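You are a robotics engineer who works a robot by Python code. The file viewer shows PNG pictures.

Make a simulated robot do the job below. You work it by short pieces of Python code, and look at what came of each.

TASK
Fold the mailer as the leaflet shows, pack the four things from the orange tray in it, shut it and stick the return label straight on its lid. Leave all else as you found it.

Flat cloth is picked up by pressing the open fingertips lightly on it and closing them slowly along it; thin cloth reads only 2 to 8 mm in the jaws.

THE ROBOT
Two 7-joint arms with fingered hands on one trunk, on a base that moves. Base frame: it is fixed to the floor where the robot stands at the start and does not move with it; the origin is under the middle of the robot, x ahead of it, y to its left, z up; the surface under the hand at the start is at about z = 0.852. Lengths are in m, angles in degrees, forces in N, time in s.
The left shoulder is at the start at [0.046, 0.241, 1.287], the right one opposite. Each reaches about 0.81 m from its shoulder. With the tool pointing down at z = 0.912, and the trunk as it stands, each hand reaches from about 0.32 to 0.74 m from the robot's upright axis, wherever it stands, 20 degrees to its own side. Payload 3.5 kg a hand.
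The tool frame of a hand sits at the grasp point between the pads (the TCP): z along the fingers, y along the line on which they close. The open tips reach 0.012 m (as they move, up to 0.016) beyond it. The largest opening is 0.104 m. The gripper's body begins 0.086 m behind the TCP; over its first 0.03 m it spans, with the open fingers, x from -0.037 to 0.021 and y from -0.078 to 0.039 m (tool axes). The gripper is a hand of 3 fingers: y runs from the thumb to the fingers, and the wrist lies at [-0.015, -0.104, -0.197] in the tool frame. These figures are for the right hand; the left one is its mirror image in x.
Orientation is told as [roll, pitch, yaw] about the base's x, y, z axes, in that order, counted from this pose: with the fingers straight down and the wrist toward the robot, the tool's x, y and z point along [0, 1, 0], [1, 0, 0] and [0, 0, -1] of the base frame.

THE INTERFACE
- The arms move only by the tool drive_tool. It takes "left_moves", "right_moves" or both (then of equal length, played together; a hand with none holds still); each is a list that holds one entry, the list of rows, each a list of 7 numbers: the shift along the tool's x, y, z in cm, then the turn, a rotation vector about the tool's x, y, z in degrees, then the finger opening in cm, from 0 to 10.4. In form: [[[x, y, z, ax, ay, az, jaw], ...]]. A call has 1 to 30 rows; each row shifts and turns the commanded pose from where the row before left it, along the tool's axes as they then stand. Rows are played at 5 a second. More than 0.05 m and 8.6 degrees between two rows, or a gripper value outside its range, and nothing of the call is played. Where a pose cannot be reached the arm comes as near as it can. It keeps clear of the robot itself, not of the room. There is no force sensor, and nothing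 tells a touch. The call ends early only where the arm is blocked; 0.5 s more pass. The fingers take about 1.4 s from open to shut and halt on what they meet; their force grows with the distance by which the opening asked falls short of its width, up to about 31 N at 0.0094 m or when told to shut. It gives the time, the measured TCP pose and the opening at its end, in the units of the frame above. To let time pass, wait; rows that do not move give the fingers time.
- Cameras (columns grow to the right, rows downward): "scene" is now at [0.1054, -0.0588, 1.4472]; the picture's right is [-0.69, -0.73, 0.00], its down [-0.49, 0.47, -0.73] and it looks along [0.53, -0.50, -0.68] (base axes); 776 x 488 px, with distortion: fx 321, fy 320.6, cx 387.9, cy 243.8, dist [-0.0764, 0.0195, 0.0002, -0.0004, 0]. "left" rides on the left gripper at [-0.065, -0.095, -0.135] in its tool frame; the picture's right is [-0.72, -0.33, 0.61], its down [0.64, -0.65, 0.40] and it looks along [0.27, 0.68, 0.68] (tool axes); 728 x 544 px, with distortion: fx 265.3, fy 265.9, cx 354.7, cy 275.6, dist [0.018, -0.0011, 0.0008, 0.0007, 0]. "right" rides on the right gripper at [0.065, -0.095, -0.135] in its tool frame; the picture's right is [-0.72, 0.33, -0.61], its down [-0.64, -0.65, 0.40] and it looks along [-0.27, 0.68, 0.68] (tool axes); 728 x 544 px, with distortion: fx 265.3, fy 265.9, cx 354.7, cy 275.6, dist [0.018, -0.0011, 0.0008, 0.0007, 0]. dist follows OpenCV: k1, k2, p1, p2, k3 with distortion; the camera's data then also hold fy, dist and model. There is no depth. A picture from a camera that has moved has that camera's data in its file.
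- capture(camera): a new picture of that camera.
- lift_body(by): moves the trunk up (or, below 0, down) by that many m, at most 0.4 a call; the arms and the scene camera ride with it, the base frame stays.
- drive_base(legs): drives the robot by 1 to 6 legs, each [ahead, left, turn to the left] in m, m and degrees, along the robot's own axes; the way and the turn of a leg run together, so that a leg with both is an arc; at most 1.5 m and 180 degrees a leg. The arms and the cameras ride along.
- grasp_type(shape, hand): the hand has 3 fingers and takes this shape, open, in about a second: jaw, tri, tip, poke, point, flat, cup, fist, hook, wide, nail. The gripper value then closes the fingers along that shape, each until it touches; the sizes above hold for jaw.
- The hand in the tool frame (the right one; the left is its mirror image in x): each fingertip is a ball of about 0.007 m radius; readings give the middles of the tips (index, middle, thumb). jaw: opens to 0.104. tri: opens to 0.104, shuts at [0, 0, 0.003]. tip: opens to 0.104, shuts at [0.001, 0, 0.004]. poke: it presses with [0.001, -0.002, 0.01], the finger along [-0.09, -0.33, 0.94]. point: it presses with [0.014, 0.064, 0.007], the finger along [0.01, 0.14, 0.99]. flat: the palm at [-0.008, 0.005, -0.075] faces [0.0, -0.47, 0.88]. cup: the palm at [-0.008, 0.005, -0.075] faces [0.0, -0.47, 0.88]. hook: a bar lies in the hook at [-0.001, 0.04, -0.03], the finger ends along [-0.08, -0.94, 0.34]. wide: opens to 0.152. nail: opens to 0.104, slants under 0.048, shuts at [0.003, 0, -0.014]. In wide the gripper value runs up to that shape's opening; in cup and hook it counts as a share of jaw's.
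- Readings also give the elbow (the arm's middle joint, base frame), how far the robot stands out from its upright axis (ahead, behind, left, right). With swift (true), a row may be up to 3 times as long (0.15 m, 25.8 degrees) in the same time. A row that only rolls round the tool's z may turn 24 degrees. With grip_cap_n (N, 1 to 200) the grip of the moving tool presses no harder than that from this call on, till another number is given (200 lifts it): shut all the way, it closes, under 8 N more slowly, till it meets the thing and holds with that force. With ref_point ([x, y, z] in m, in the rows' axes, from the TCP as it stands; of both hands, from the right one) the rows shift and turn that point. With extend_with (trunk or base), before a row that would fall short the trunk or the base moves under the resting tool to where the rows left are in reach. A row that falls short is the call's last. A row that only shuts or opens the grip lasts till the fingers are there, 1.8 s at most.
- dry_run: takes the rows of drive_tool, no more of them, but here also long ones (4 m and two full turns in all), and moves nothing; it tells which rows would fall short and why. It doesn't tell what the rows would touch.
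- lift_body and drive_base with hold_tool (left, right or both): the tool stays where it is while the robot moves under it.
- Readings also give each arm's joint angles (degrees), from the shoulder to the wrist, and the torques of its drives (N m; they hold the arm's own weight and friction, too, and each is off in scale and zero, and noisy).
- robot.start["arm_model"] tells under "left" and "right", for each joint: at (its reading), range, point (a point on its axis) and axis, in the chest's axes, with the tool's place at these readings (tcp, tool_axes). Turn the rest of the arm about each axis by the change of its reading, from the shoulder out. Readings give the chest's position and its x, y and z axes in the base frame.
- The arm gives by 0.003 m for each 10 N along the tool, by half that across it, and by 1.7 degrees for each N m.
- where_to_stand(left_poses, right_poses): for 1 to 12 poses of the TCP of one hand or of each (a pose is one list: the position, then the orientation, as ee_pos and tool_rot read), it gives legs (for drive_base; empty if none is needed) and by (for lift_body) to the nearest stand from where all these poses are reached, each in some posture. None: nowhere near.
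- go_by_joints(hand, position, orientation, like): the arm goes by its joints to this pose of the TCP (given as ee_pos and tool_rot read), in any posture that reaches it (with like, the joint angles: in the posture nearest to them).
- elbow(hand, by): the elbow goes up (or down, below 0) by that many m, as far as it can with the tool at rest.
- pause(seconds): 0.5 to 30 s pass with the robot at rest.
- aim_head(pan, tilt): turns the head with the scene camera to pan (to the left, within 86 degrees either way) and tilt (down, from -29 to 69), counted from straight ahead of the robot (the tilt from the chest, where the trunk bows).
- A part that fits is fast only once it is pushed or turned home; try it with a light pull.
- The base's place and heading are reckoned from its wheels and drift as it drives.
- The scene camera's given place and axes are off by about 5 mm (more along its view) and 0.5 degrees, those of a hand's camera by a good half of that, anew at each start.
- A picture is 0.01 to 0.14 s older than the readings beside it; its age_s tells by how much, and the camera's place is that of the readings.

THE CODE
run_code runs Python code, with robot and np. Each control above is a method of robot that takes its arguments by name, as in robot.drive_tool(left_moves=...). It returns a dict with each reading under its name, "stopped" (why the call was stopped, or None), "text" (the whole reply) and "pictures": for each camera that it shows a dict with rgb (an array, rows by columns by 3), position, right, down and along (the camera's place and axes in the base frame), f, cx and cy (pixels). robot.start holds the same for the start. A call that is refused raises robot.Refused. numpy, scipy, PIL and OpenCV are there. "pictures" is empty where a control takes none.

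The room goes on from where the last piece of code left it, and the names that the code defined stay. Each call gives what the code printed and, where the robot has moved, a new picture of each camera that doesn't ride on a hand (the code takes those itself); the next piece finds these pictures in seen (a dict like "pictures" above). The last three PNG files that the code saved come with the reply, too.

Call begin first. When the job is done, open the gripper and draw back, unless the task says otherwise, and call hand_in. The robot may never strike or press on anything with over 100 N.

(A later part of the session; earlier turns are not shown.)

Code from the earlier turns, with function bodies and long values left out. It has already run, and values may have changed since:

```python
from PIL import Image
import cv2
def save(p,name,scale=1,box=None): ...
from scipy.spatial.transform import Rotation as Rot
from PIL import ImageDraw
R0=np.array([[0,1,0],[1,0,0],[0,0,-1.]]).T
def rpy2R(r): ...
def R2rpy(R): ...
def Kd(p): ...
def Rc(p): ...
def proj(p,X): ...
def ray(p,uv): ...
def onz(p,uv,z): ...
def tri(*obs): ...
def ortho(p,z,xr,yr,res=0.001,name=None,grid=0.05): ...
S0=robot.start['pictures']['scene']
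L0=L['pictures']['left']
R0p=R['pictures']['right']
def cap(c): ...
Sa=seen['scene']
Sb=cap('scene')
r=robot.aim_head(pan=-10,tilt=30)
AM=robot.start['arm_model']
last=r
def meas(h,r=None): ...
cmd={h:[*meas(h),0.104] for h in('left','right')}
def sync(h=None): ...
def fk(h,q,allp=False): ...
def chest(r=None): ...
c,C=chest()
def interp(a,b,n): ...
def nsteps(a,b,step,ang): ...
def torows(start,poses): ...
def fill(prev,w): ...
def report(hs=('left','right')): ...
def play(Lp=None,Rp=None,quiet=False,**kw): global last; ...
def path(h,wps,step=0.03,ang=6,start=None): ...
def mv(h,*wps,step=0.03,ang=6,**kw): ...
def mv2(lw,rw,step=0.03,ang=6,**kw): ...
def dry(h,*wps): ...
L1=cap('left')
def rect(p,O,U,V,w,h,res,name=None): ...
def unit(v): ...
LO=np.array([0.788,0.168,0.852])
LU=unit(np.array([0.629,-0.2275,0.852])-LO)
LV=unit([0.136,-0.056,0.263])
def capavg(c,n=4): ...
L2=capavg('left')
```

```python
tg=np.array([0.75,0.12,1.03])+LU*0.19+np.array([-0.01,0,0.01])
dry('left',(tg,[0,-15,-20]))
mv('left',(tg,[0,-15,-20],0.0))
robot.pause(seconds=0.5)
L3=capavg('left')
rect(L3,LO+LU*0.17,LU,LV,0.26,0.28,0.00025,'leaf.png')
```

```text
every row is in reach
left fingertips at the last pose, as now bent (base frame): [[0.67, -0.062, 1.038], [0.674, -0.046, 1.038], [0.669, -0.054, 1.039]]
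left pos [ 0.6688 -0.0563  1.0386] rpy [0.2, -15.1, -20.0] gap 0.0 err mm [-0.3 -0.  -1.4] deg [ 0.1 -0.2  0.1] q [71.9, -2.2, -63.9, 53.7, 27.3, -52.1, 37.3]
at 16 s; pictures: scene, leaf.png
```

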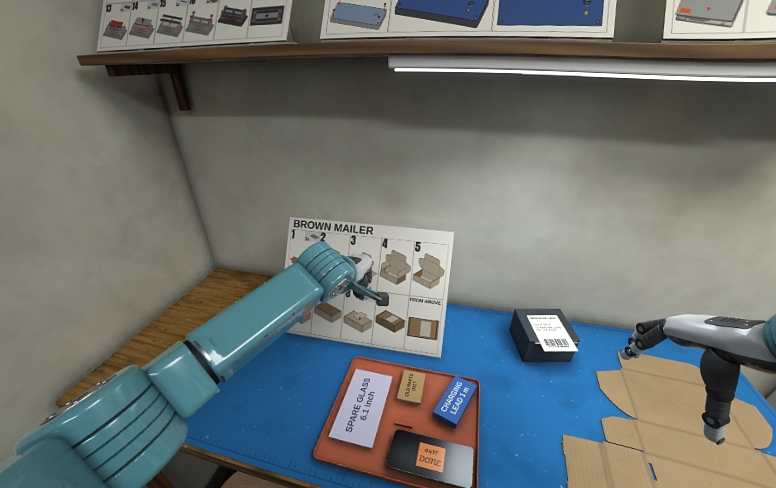

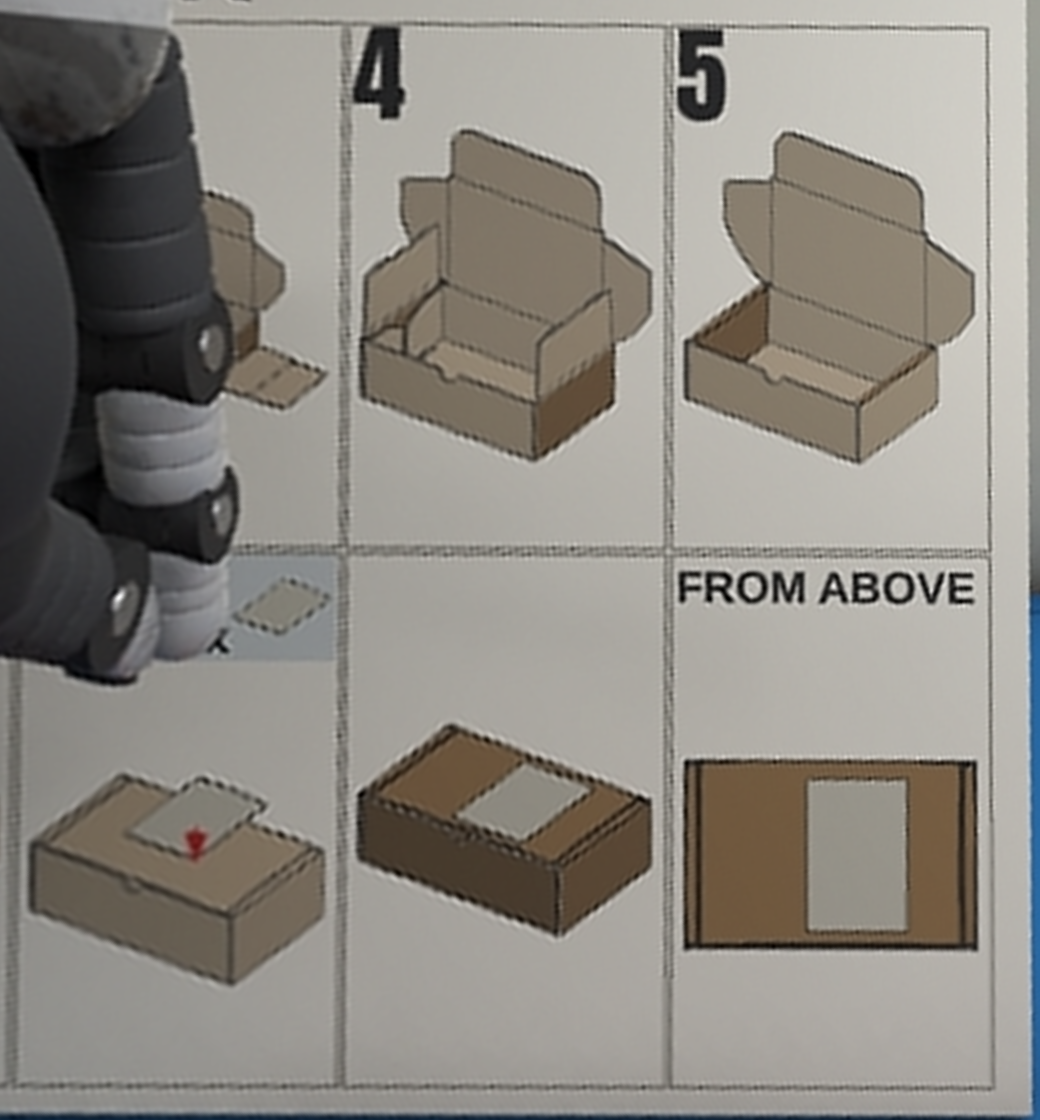

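```python
mv('left',([0.50,0.10,1.15],[0,0,-20],0.0))
for uv,z in [((840,398),0),((1005,245),0.85),((735,170),0.85),((735,122),0.85),((470,262),0),((1005,400),0)]:
    print(uv,onz(Sb,np.array(uv)/1.3,z))
robot.aim_head(pan=-86,tilt=25); Sf=cap('scene'); save(Sf,'a.png',1.3)
mv('right',([0.25,-0.45,1.15],[0,0,-60],0.0))
robot.pause(seconds=0.5)
R1=capavg('right'); save(R1,'r.png',1.5)
ortho(R1,0.854,(-0.05,0.7),(-1.05,-0.25),0.0007,'o2.png')
```

```text
left pos [0.4982 0.0986 1.1517] rpy [0.1, -0.1, -19.9] gap 0.0 err mm [-1.8 -1.4  1.7] deg [ 0.1 -0.1  0.1] q [74.2, 30.1, -52.9, 110.9, 52.9, -95.4, 43.6]
(840, 398) [-1.1871 -1.2705  0.    ]
(1005, 245) [-1.1111 -1.1681  0.85  ]
(735, 170) [-0.4635 -1.4665  0.85  ]
(735, 122) [-0.5685 -1.9344  0.85  ]
(470, 262) [ 0.5748 -1.9018  0.    ]
(1005, 400) [-1.9275 -1.379   0.    ]
STOP None ['right hand out of reach, approached as far as the arm can: row 2 (row 2: joint 2, 4 at its end (1 is at the shoulder); short by 0.008 m and 5.0 degrees)', "right joints allow a turn about the tool's z of: [0.0, 0.0]"]
right pos [ 0.3076 -0.4095  1.1223] rpy [0.2, -0.1, -5.9] gap 0.0865 err mm [ 57.6  40.5 -27.7] deg [ 0.1 -0.2 54.1] q [16.5, 146.3, -42.4, 144.0, 46.8, -10.3, 86.2]
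Traceback (most recent call last):
  File "code9", line 6, in <module>
    mv('right',([0.25,-0.45,1.15],[0,0,-60],0.0))
    ~~^^^^^^^^^^^^^^^^^^^^^^^^^^^^^^^^^^^^^^^^^^^
  File "code6", line 43, in mv
    return play(p,None,**kw) if h=='left' else play(None,p,**kw)
                                               ~~~~^^^^^^^^^^^^^
  File "code6", line 33, in play
    raise RuntimeError('stopped')
RuntimeError: stopped
at 21 s; pictures: scene, a.png
```

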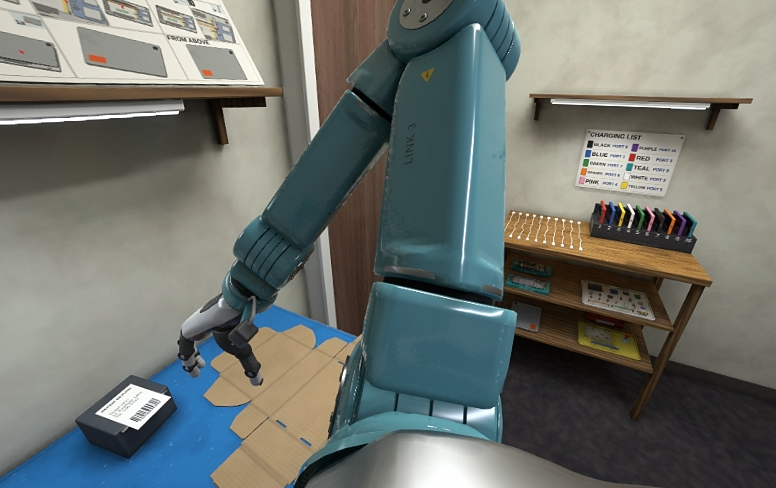

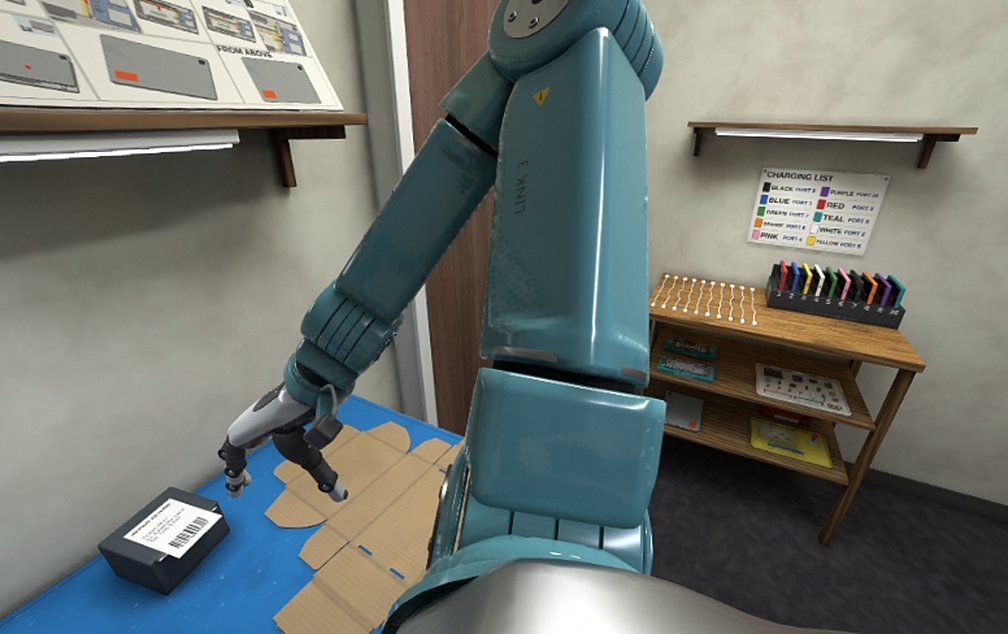

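```python
last=robot.drive_base(legs=[[-0.12,0,0],[0,0,-28],[0.05,-0.356,0]]); print(last['text']); sync()
last=robot.aim_head(pan=0,tilt=48)
```

```text
time_s: 25.7
left_ee_pos: [0.2349, -0.4956, 1.1512]
left_tool_rot: [0.1, -0.1, -49.0]
left_finger_gap: 0.0
left_shape: jaw
left_fingertips: [[-0.0057, 0.0018, 0.003], [0.0113, 0.0011, 0.0024], [0.0018, -0.0007, 0.0013]]
left_joint angles: [74.1, 30.1, -52.9, 110.8, 52.9, -95.4, 43.5]
left_joint torques: [13.1, 0.45, 5.36, 1.86, -0.4, 0.3, -0.03]
left_elbow: [0.1961, -0.1655, 1.2108]
right_ee_pos: [-0.181, -0.8468, 1.1227]
right_tool_rot: [0.1, -0.1, -34.7]
right_finger_gap: 0.0845
right_shape: jaw
right_fingertips: [[0.0061, 0.0496, 0.0043], [-0.0109, 0.0496, 0.0047], [-0.0001, -0.0512, 0.0029]]
right_joint angles: [16.5, 146.6, -42.5, 144.0, 46.9, -10.1, 86.2]
right_joint torques: [4.1, 4.49, 3.96, -2.91, -0.04, 0.08, 0.04]
right_elbow: [-0.4451, -0.7194, 1.528]
trunk travel left (down, up): [-0.383, 0.372]
robot x, y, heading: [-0.2524, -0.3406, -29.1]
stands out: [0.547, 0.24, 0.444, 0.497]
chest position: [-0.229, -0.3538, 1.289]
chest axes: [[0.8724, -0.4836, -0.0708], [0.4848, 0.8746, -0.0004], [0.0621, -0.034, 0.9975]]
head pan, tilt: [-86.0, 25.0]
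at 28 s; pictures: scene
```

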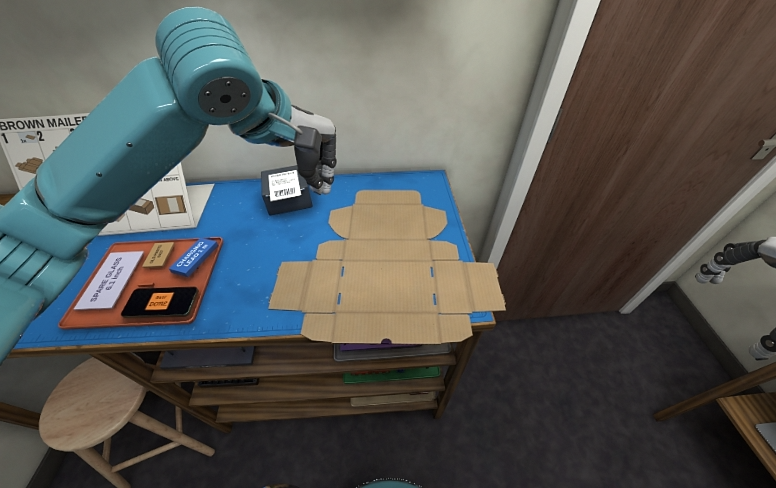

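```python
def Rz(a): return Rot.from_euler('z',a,degrees=True).as_matrix()
def Ry(a): return Rot.from_euler('y',a,degrees=True).as_matrix()
def Rx(a): return Rot.from_euler('x',a,degrees=True).as_matrix()
WO=np.array([-0.2524,-0.3406,0]);WR=Rz(-29.1)
def toW(p): return (np.array(p,float)-WO)@WR
def toB(p): return np.array(p,float)@WR.T+WO
def camW(p):
    q=dict(p); q['position']=toW(p['position'])
    for k in('right','down','along'): q[k]=np.array(p[k])@WR
    return q
def cap(c): return camW(robot.capture(camera=c)['pictures'][c])
def meas(h,r=None):
    r=r or last
    return toW(r[h+'_ee_pos']),WR.T@rpy2R(r[h+'_tool_rot'])
def chest(r=None):
    r=r or last; return toW(r['chest position']),WR.T@np.array(r['chest axes']).T
def report(hs=('left','right')):
    for h in hs:
        p,R=meas(h); e=(p-cmd[h][0])*1000; a=Rot.from_matrix(R@cmd[h][1].T).as_rotvec(degrees=True)
        print(h,'pos',p,'rpy',R2rpy(R).round(1),'gap',last[h+'_finger_gap'],'err mm',e.round(1),'deg',a.round(1),'q',last[h+'_joint angles'])
def gj(h,p,R,like=None):
    global last
    R=np.array(R) if np.ndim(R)==2 else rpy2R(R)
    kw={} if like is None else {'like':[float(x) for x in like]}
    last=robot.go_by_joints(hand=h,position=[float(x) for x in toB(p)],orientation=[float(x) for x in R2rpy(WR@R)],**kw)
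    cmd[h][0]=np.array(p,float);cmd[h][1]=R; print(last['stopped']); report([h])
sync(); cmd['right'][2]=0.0845
S1=capavg('scene',6)
ortho(S1,0.854,(0.35,0.95),(-0.32,0.32),0.0006,'o.png')
report()
```

```text
left pos [0.4998 0.1015 1.1514] rpy [  0.2  -0.1 -19.9] gap 0.0 err mm [0. 0. 0.] deg [0. 0. 0.] q [74.1, 30.1, -52.9, 110.8, 52.9, -95.4, 43.5]
right pos [ 0.3089 -0.4082  1.1218] rpy [ 0.1 -0.1 -5.6] gap 0.0845 err mm [0. 0. 0.] deg [0. 0. 0.] q [16.5, 146.6, -42.5, 144.0, 46.9, -10.1, 86.2]
at 28 s; pictures: o.png
```

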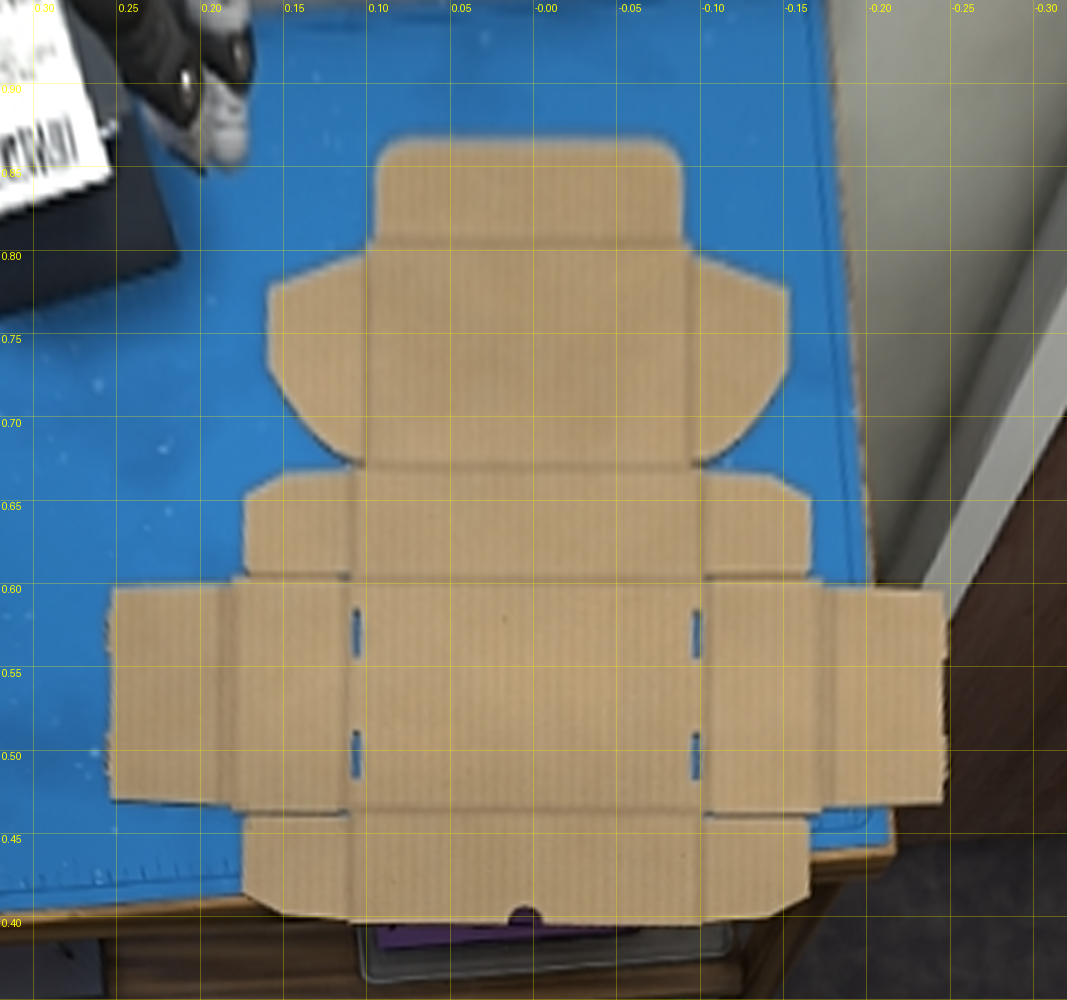

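```python
from scipy.optimize import least_squares
def rodr(a,t):
    K=np.array([[0,-a[2],a[1]],[a[2],0,-a[0]],[-a[1],a[0],0]]); return np.eye(3)+np.sin(t)*K+(1-np.cos(t))*K@K
_A={h:([unit(a) for a in AM[h]['axis']],np.array(AM[h]['point']),np.array(AM[h]['at']),np.array(AM[h]['tcp']),Rot.from_matrix(np.array(AM[h]['tool_axes']).T).as_matrix(),np.array(AM[h]['range'])) for h in('left','right')}
def fk(h,q,allp=False):
    ax,pt,at,tcp,ta,_=_A[h]; R=np.eye(3); t=np.zeros(3); pts=[];axs=[]
    for i in range(7):
        pts.append(R@pt[i]+t);axs.append(R@ax[i]); Ri=rodr(ax[i],np.radians(q[i]-at[i]))
        t=t+R@(pt[i]-Ri@pt[i]);R=R@Ri
    P=R@tcp+t; T=R@ta
    return (P,T,np.array(pts),np.array(axs)) if allp else (P,T)
QN=np.array([45,40,-40,90,30,-40,30.])
def ik(h,p,R,q0=None,dz=0,w=0.01,ch=None):
    R=np.array(R) if np.ndim(R)==2 else rpy2R(R)
    c,C=ch or chest(); c=c+[0,0,dz]; pc=C.T@(np.array(p)-c); Rq=C.T@R; rg=_A[h][5]; mid=rg.mean(1); hw=(rg[:,1]-rg[:,0])/2
    def f(q):
        P,T=fk(h,q); return np.r_[(P-pc)*10,Rot.from_matrix(T@Rq.T).as_rotvec()*2,w*((q-mid)/hw)**3]
    q0=np.clip(QN if q0 is None else q0,rg[:,0]+1,rg[:,1]-1)
    s=least_squares(f,q0,bounds=(rg[:,0],rg[:,1]),x_scale=50,max_nfev=60)
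    P,T,pts,_=fk(h,s.x,True)
    return s.x.round(0),round(np.linalg.norm(P-pc)*1000,1),round(np.degrees(Rot.from_matrix(T@Rq.T).magnitude()),1),(C@pts[3]+c).round(2)
print(ik('left',[0.45,0.22,1.05],[0,0,-45])); print(ik('right',[0.45,-0.22,1.05],[0,0,45]))
mv('left',([0.45,0.22,1.05],[0,0,-45],0.0))
mv('right',([0.45,-0.33,1.08],[0,0,10],0.0),([0.45,-0.22,1.05],[0,0,45],0.0))
robot.pause(seconds=0.5)
L4=capavg('left');R4=capavg('right');save(L4,'l.png',1.5);save(R4,'r.png',1.5)
```

```text
(array([ 64.,  64., -62., 118.,  75., -60.,   6.]), np.float64(0.0), np.float64(0.0), array([0.19, 0.5 , 1.22]))
(array([ 64.,  64., -61., 118.,  75., -60.,   6.]), np.float64(0.0), np.float64(0.0), array([ 0.19, -0.5 ,  1.22]))
left pos [0.4487 0.2193 1.05  ] rpy [  0.1   0.3 -45.1] gap 0.0 err mm [-1.3 -0.7  0. ] deg [ 0.3  0.1 -0.1] q [51.4, 59.0, -45.5, 117.9, 72.0, -67.9, 3.6]
right pos [ 0.4517 -0.221   1.05  ] rpy [-0.1 -0.1 44.7] gap 0.0001 err mm [ 1.7 -1.   0. ] deg [-0.  -0.1 -0.3] q [-36.4, 146.9, 9.9, 118.1, 35.1, 2.8, 80.6]
at 33 s; pictures: scene, l.png, r.png
```

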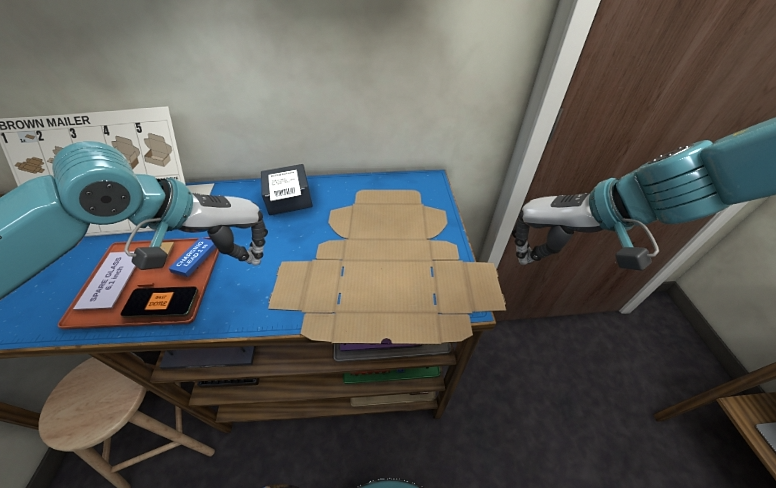

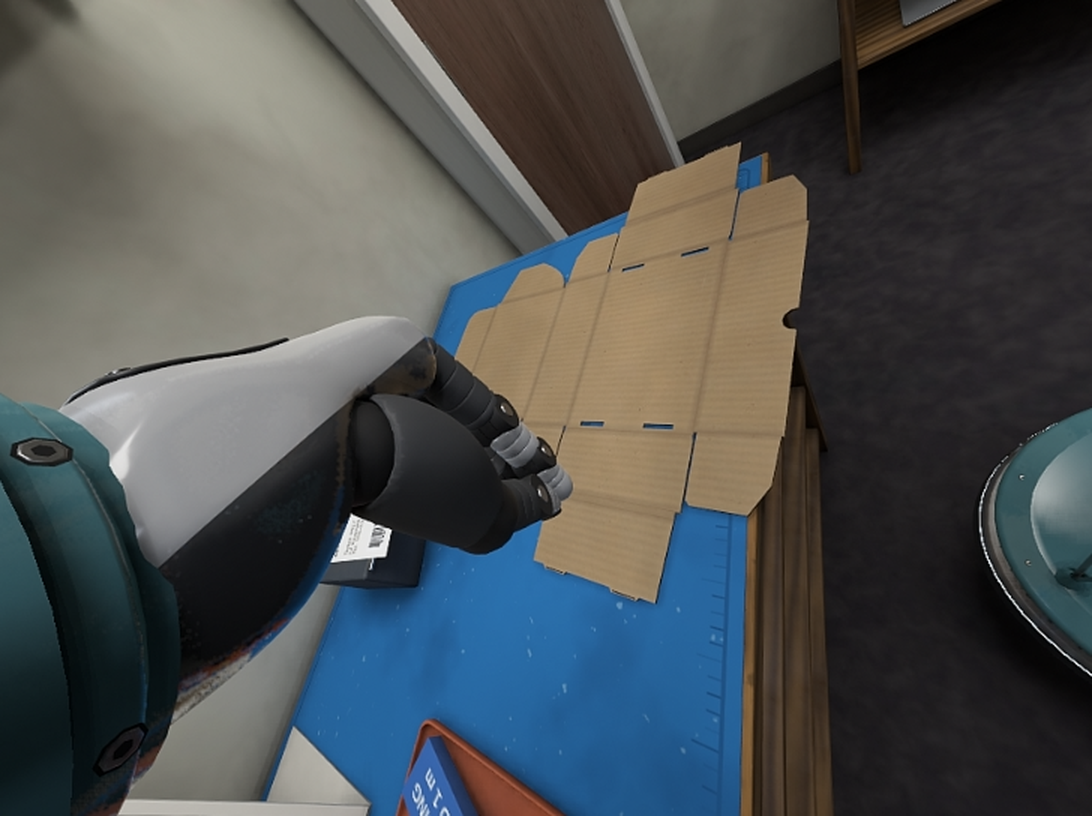

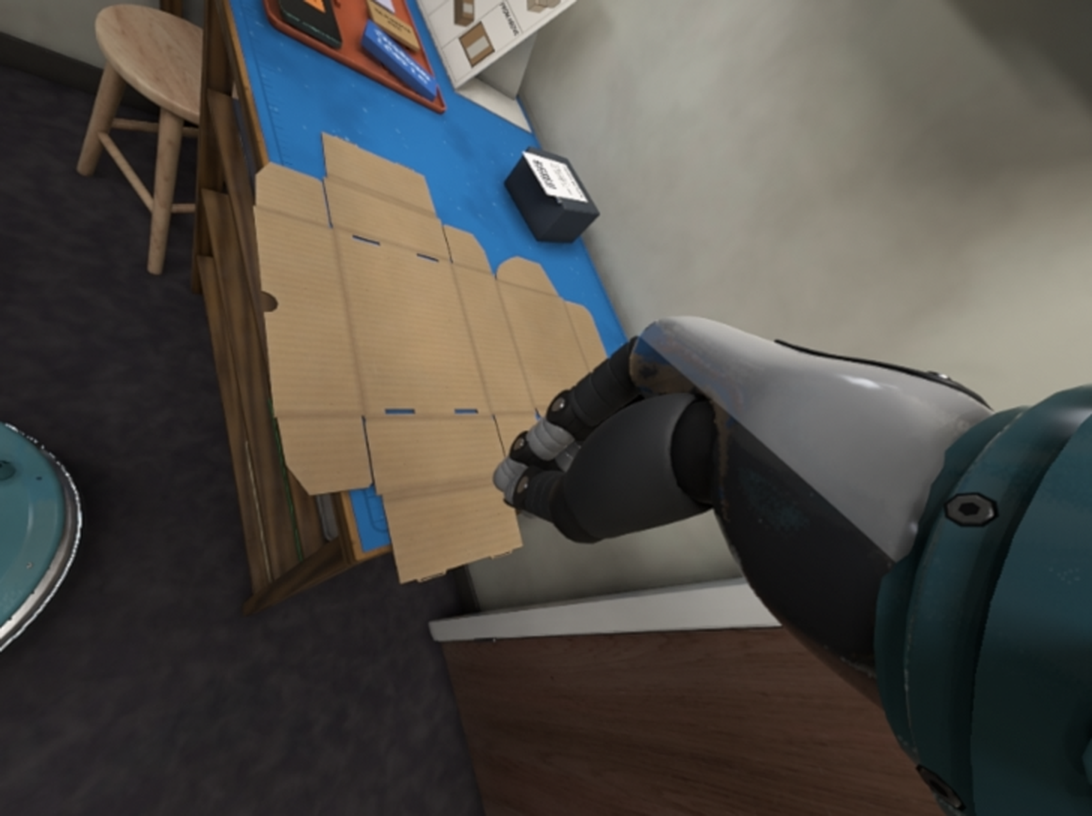

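```python
last=robot.elbow(hand='right',by=-0.25); print(last['stopped'],toW(last['right_elbow'])); report(['right'])
mv('right',([0.42,-0.04,1.15],[-40,0,0],0.0)) if False else None
Rside=Rz(90)@Ry(0)@R0
Rs=Ry(-35)@Rz(80)@R0
print(ik('right',[0.45,-0.03,1.10],Rs))
mv('left',([0.42,0.28,1.10],[0,0,-45],0.0))
dry('right',([0.45,-0.03,1.10],Rs))
```

```text
None [ 0.2332 -0.4074  1.4575]
right pos [ 0.4496 -0.2209  1.0501] rpy [ 0.2  0.2 44.8] gap 0.0001 err mm [-0.4 -0.9  0.1] deg [ 0.   0.3 -0.2] q [-37.1, 144.8, 11.7, 117.9, -16.5, 2.8, 131.1]
(array([ 73.,  38., -73., 128.,  44., -61.,  -1.]), np.float64(0.0), np.float64(0.0), array([ 0.29, -0.41,  1.2 ]))
left pos [0.4199 0.2792 1.0986] rpy [  0.1   0.2 -45. ] gap 0.0 err mm [-0.1 -0.8 -1.4] deg [ 0.2  0.1 -0. ] q [50.6, 72.9, -38.1, 121.6, 86.6, -67.5, -2.7]
every row is in reach
right fingertips at the last pose, as now bent (base frame): [[0.127, -0.581, 1.093], [0.135, -0.591, 1.102], [0.128, -0.586, 1.099]]
at 36 s; pictures: scene
```

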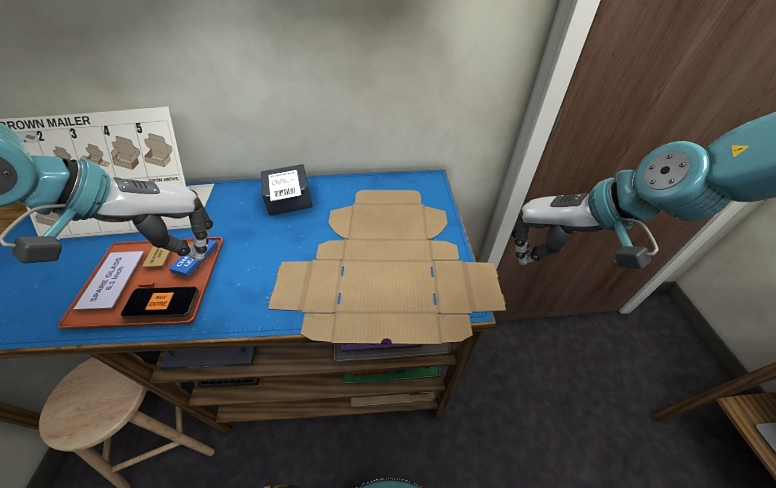

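```python
gj('right',[0.45,-0.22,1.12],[0,0,45],like=[60,62,-52,118,72,-65,5])
mv('right',([0.45,-0.03,1.12],Rs))
def shape(h,s):
    global last
    last=robot.grasp_type(shape=s,hand=h); cmd[h][2]=0.152 if s=='wide' else 0.104
    print(h,s,last[h+'_fingertips'],last[h+'_finger_gap'])
def jaw(h,j,n=1,**kw):
    return play(*(([[cmd[h][0],cmd[h][1],j]]*n,None) if h=='left' else (None,[[cmd[h][0],cmd[h][1],j]]*n)),**kw)
def prof(h,p,label):
    P,R=meas(h); im=rect(p,P+R@np.array([0,0.12,0.03]),-R[:,1],-R[:,2],0.24,0.19,0.0006)
    d=ImageDraw.Draw(im,'RGBA')
    for y in np.arange(-0.12,0.121,0.02):
        c=(0.12-y)/0.0006; d.line([(c,0),(c,im.height)],fill=(255,255,0,160 if abs(y)<1e-6 else 50))
    for z in np.arange(-0.16,0.031,0.02):
        c=(z+0.16)/0.0006; d.line([(0,c),(im.width,c)],fill=(255,255,0,160 if abs(z)<1e-6 else 50))
    d.text((4,4),label,fill=(255,255,255)); return im
def sheet(ims,cols,name):
    w=max(i.width for i in ims);h=max(i.height for i in ims);S=Image.new('RGB',(w*cols,h*((len(ims)+cols-1)//cols)))
    for k,i in enumerate(ims): S.paste(i,((k%cols)*w,(k//cols)*h))
    S.save(name)
ims=[];SH={}
for s,js in [('jaw',[0.104,0.05,0]),('tip',[0.05,0]),('nail',[0.04,0]),('poke',[None]),('point',[None]),('flat',[None]),('hook',[None]),('wide',[None])]:
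    shape('right',s)
    for j in js:
        if j is not None: jaw('right',j,quiet=True)
        robot.pause(seconds=0.5); last=robot.pause(seconds=0.5)
        print('  ',j,last['right_fingertips']); p=capavg('scene',2); SH[(s,j)]=(p,meas('right'),cap('right'))
        ims.append(prof('right',p,'%s %s'%(s,j)))
sheet(ims,4,'shapes.png')
shape('right','jaw')
```

```text
None
right pos [ 0.451  -0.2189  1.1191] rpy [ 0.1 -0.3 45.3] gap 0.0001 err mm [ 1.   1.1 -0.9] deg [ 0.3 -0.1  0.3] q [63.9, 60.4, -46.8, 118.5, 80.6, -73.9, 6.3]
right pos [ 0.4497 -0.0305  1.1189] rpy [-34.6  -5.9  81.8] gap 0.0001 err mm [-0.3 -0.5 -1.1] deg [ 0.2 -0.   0. ] q [67.2, 35.3, -62.7, 128.1, 46.5, -68.1, -6.5]
right jaw [[0.0057, 0.0568, 0.0024], [-0.0114, 0.0549, 0.0056], [0.0002, -0.0565, 0.0023]] 0.0953
   0.104 [[0.0064, 0.0581, 0.0025], [-0.0106, 0.0584, 0.0043], [0.0, -0.059, 0.001]]
   0.05 [[0.0062, 0.0326, 0.0038], [-0.0112, 0.0323, 0.0041], [0.0004, -0.0328, 0.0037]]
   0 [[0.005, 0.0017, 0.0024], [-0.0105, 0.0033, 0.0039], [-0.0017, 0.0025, 0.0015]]
right tip [[0.0005, 0.0558, 0.0031], [-0.0093, -0.0038, -0.0441], [-0.0002, -0.0533, 0.0037]] 0.0947
   0.05 [[0.0, 0.032, 0.0039], [-0.009, -0.0041, -0.0468], [0.0001, -0.0328, 0.003]]
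   0 [[0.0039, -0.0115, -0.0017], [-0.0086, -0.0031, -0.0537], [-0.0066, 0.0046, -0.002]]
right nail [[0.0003, 0.0556, 0.0027], [-0.0085, -0.0043, -0.047], [0.0002, -0.0564, 0.0026]] 0.0948
   0.04 [[0.0012, 0.0268, -0.0142], [-0.0095, -0.0046, -0.0474], [0.0013, -0.0276, -0.0154]]
   0 [[0.0035, 0.0037, -0.0136], [-0.0093, -0.0032, -0.0576], [0.0021, -0.0071, -0.0143]]
right poke [[0.0017, 0.0036, 0.0041], [-0.0085, -0.0021, -0.0441], [0.0124, 0.0013, -0.036]] 0.0001
   None [[0.0032, -0.0004, 0.0022], [-0.0096, -0.0031, -0.0472], [0.006, -0.0038, -0.041]]
right point [[0.0143, 0.0667, -0.0016], [-0.0098, -0.0071, -0.0537], [0.0189, 0.0352, -0.028]] 0.0001
   None [[0.0123, 0.063, 0.0003], [-0.0094, -0.0066, -0.0569], [0.0181, 0.0306, -0.0272]]
right flat [[0.0119, 0.0957, -0.0237], [-0.0119, 0.0998, -0.0126], [0.0417, 0.0553, -0.0468]] 0.0001
   None [[0.0119, 0.0957, -0.0237], [-0.0109, 0.1066, -0.0199], [0.0402, 0.056, -0.0473]]
right hook [[0.0083, 0.0362, -0.0147], [-0.0109, 0.0392, -0.0089], [0.0479, 0.0501, -0.0416]] 0.04
   None [[0.0086, 0.0329, -0.0169], [-0.0103, 0.0376, -0.0112], [0.0489, 0.048, -0.0409]]
right wide [[0.0058, 0.0807, -0.0138], [-0.011, 0.0769, -0.011], [0.0069, -0.0797, -0.0099]] 0.1272
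   None [[0.0074, 0.083, -0.014], [-0.011, 0.083, -0.0131], [-0.0004, -0.0848, -0.0147]]
right jaw [[0.0055, 0.0587, 0.0025], [-0.0111, 0.0599, 0.003], [0.0009, -0.06, 0.0012]] 0.1038
at 80 s; pictures: scene, shapes.png
```

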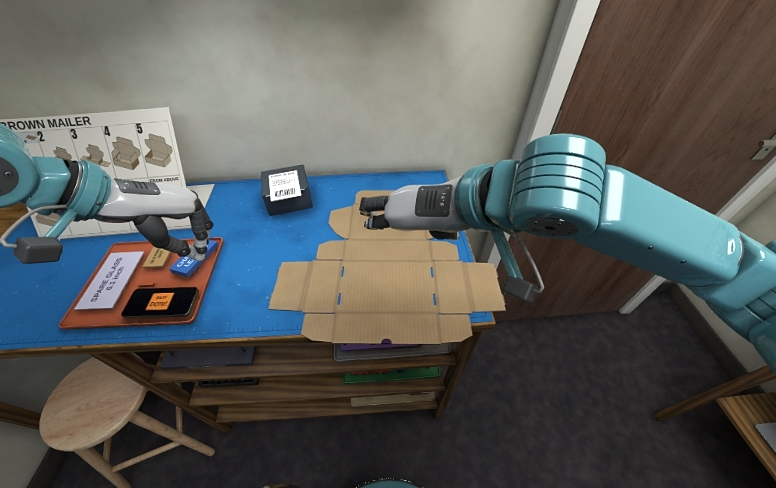

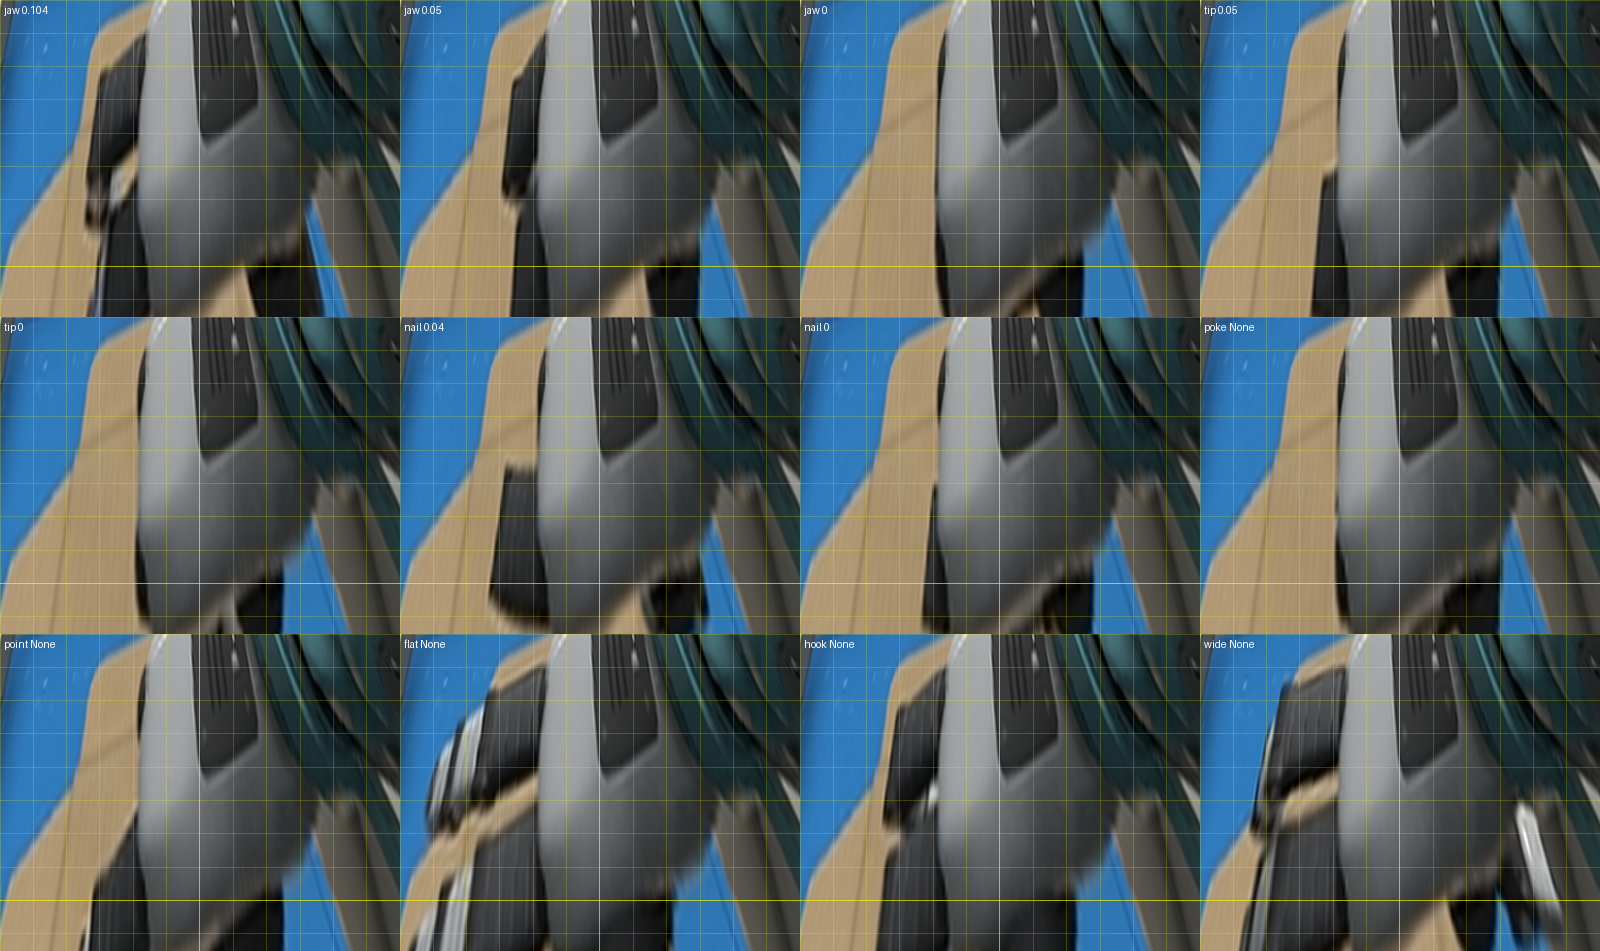

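```python
Rs=Ry(35)@Rz(85)@R0
print(ik('right',[0.40,-0.03,1.15],Rs))
dry('right',([0.40,-0.03,1.15],Rs))
mv('right',([0.40,-0.03,1.15],Rs))
ims=[];SH={}
for s,js in [('jaw',[0.104,0.05,0.003]),('tip',[0.03]),('nail',[0.04,0.005]),('poke',[None]),('point',[None]),('flat',[None]),('hook',[None]),('wide',[None]),('fist',[None])]:
    shape('right',s)
    for j in js:
        if j is not None: jaw('right',j,quiet=True)
        last=robot.pause(seconds=0.5)
        print('  ',j,last['right_fingertips']); p=capavg('scene',2); SH[(s,j)]=(p,meas('right'),cap('right'))
        ims.append(prof('right',p,'%s %s'%(s,j)))
sheet(ims,4,'shapes.png')
shape('right','jaw')
```

```text
(array([ 84.,  23., -70.,  80., 122., -86., -16.]), np.float64(0.0), np.float64(0.0), array([ 0.33, -0.34,  1.25]))
every row is in reach
right fingertips at the last pose, as now bent (base frame): [[0.109, -0.508, 1.148], [0.121, -0.516, 1.138], [0.048, -0.611, 1.153]]
right pos [ 0.4007 -0.0302  1.1502] rpy [34.8  2.7 86.1] gap 0.1025 err mm [ 0.7 -0.2  0.2] deg [ 0.2 -0.1  0.2] q [75.2, 19.3, -55.0, 79.4, 110.7, -95.5, -12.0]
right jaw [[0.0055, 0.0587, 0.0025], [-0.0104, 0.0595, 0.0047], [0.0006, -0.0593, 0.0025]] 0.1025
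   0.104 [[0.0055, 0.0587, 0.0025], [-0.0104, 0.0595, 0.0047], [0.0006, -0.0593, 0.0025]]
   0.05 [[0.0056, 0.0325, 0.0041], [-0.0098, 0.0314, 0.0039], [0.0002, -0.0331, 0.003]]
   0.003 [[0.0059, 0.0094, 0.0039], [-0.0109, 0.0082, 0.0033], [0.0011, -0.0103, 0.003]]
right tip [[0.0007, 0.0583, 0.0021], [-0.0091, -0.0042, -0.0462], [0.0, -0.0577, 0.0019]] 0.0922
   0.03 [[-0.0003, 0.0218, 0.0036], [-0.0091, -0.0032, -0.0462], [-0.0002, -0.0235, 0.0028]]
right nail [[-0.0007, 0.0545, 0.0028], [-0.0091, -0.0032, -0.0462], [-0.0002, -0.0587, 0.0023]] 0.0988
   0.04 [[0.0009, 0.0265, -0.0142], [-0.0091, -0.0032, -0.0462], [0.0008, -0.0277, -0.0146]]
   0.005 [[0.0029, 0.0104, -0.0141], [-0.0091, -0.0032, -0.0462], [0.0018, -0.0111, -0.0156]]
right poke [[0.0016, 0.0033, 0.0049], [-0.0088, -0.0023, -0.0416], [0.0115, -0.0004, -0.0389]] 0.0
   None [[0.0014, 0.0002, 0.003], [-0.0093, -0.0036, -0.0468], [0.0056, -0.0036, -0.0412]]
right point [[0.0131, 0.0631, 0.0002], [-0.0101, -0.0067, -0.0552], [0.0188, 0.0342, -0.0282]] 0.0
   None [[0.0135, 0.0586, 0.0033], [-0.0103, -0.007, -0.0568], [0.018, 0.0323, -0.0268]]
right flat [[0.0121, 0.092, -0.0194], [-0.0114, 0.0979, -0.0116], [0.0419, 0.0565, -0.0475]] 0.0
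   None [[0.0112, 0.0951, -0.0215], [-0.0109, 0.1057, -0.0194], [0.0413, 0.0562, -0.0467]]
right hook [[0.0081, 0.034, -0.0166], [-0.0098, 0.0381, -0.0108], [0.0474, 0.0497, -0.043]] 0.0401
   None [[0.0087, 0.0327, -0.0156], [-0.0093, 0.0379, -0.0118], [0.0494, 0.0479, -0.0425]]
right wide [[0.0072, 0.0808, -0.0142], [-0.0101, 0.0797, -0.0133], [0.008, -0.0793, -0.0101]] 0.128
   None [[0.0061, 0.0822, -0.0151], [-0.0108, 0.0839, -0.0132], [-0.0003, -0.0843, -0.0146]]
right fist [[0.0038, -0.0054, -0.0523], [-0.0105, -0.0071, -0.0522], [0.0202, 0.0208, -0.0202]] 0.0
   None [[0.0051, -0.0041, -0.0581], [-0.0097, -0.007, -0.0571], [0.0203, 0.0174, -0.0195]]
right jaw [[0.0074, 0.0556, 0.0035], [-0.0114, 0.0553, 0.0053], [0.0029, -0.057, 0.0025]] 0.0966
at 111 s; pictures: scene, shapes.png
```

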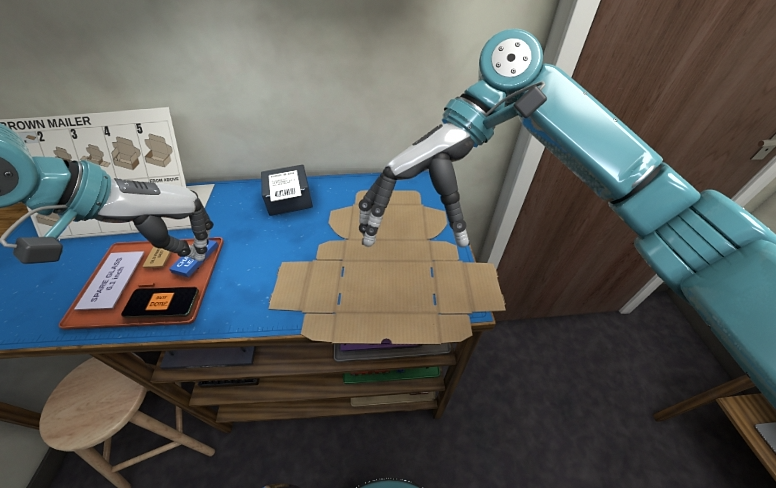

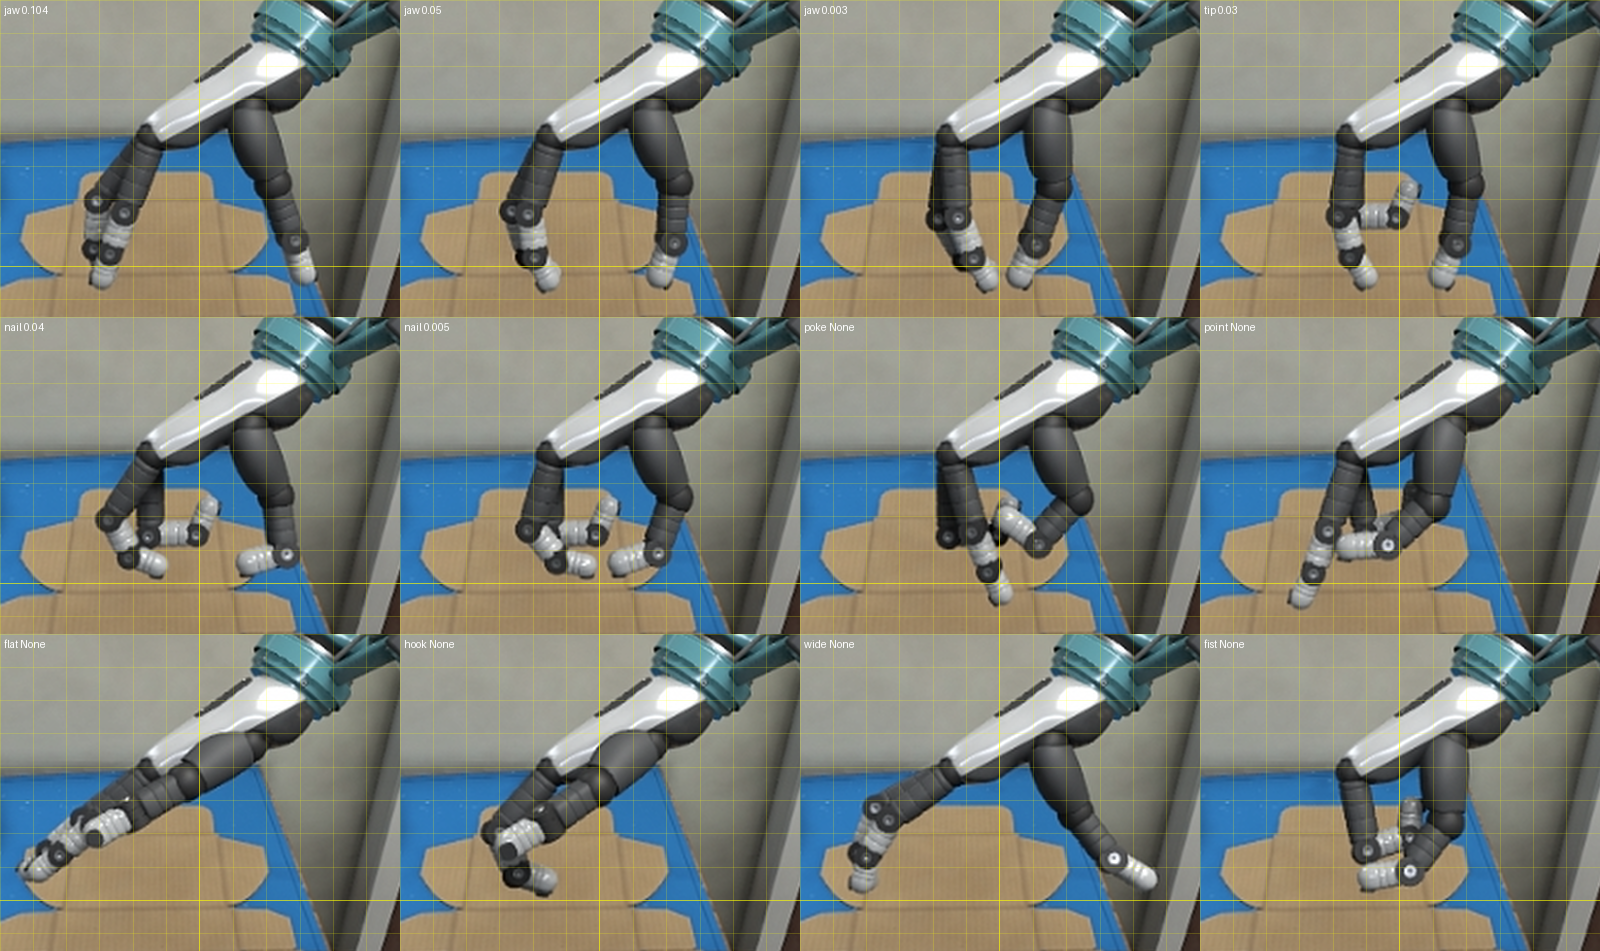

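```python
mv('right',([0.36,-0.25,1.05],[0,0,45],0.03))
mv('left',([0.555,0.05,0.95],[0,0,-75],0.05))
last=robot.pause(seconds=0.5)
L5=capavg('left');save(L5,'l.png',1.5)
ims=[ortho(p,0.854,(0.37,0.72),(-0.28,0.28),0.0007) for p in (S1,L4,R4,L5)]
sheet(ims,2,'o.png')
```

```text
right pos [ 0.3581 -0.2505  1.0507] rpy [ 0.   0.1 45.2] gap 0.0318 err mm [-1.9 -0.5  0.7] deg [-0.1  0.1  0.2] q [45.7, 82.6, -48.4, 136.5, 76.4, -52.9, 8.5]
left pos [0.5547 0.0482 0.9498] rpy [ -0.3   0.2 -75. ] gap 0.0481 err mm [-0.3 -1.8 -0.2] deg [0.1 0.3 0. ] q [61.8, 15.7, -56.6, 63.2, 76.3, -66.2, -42.7]
at 117 s; pictures: scene, l.png, o.png
```

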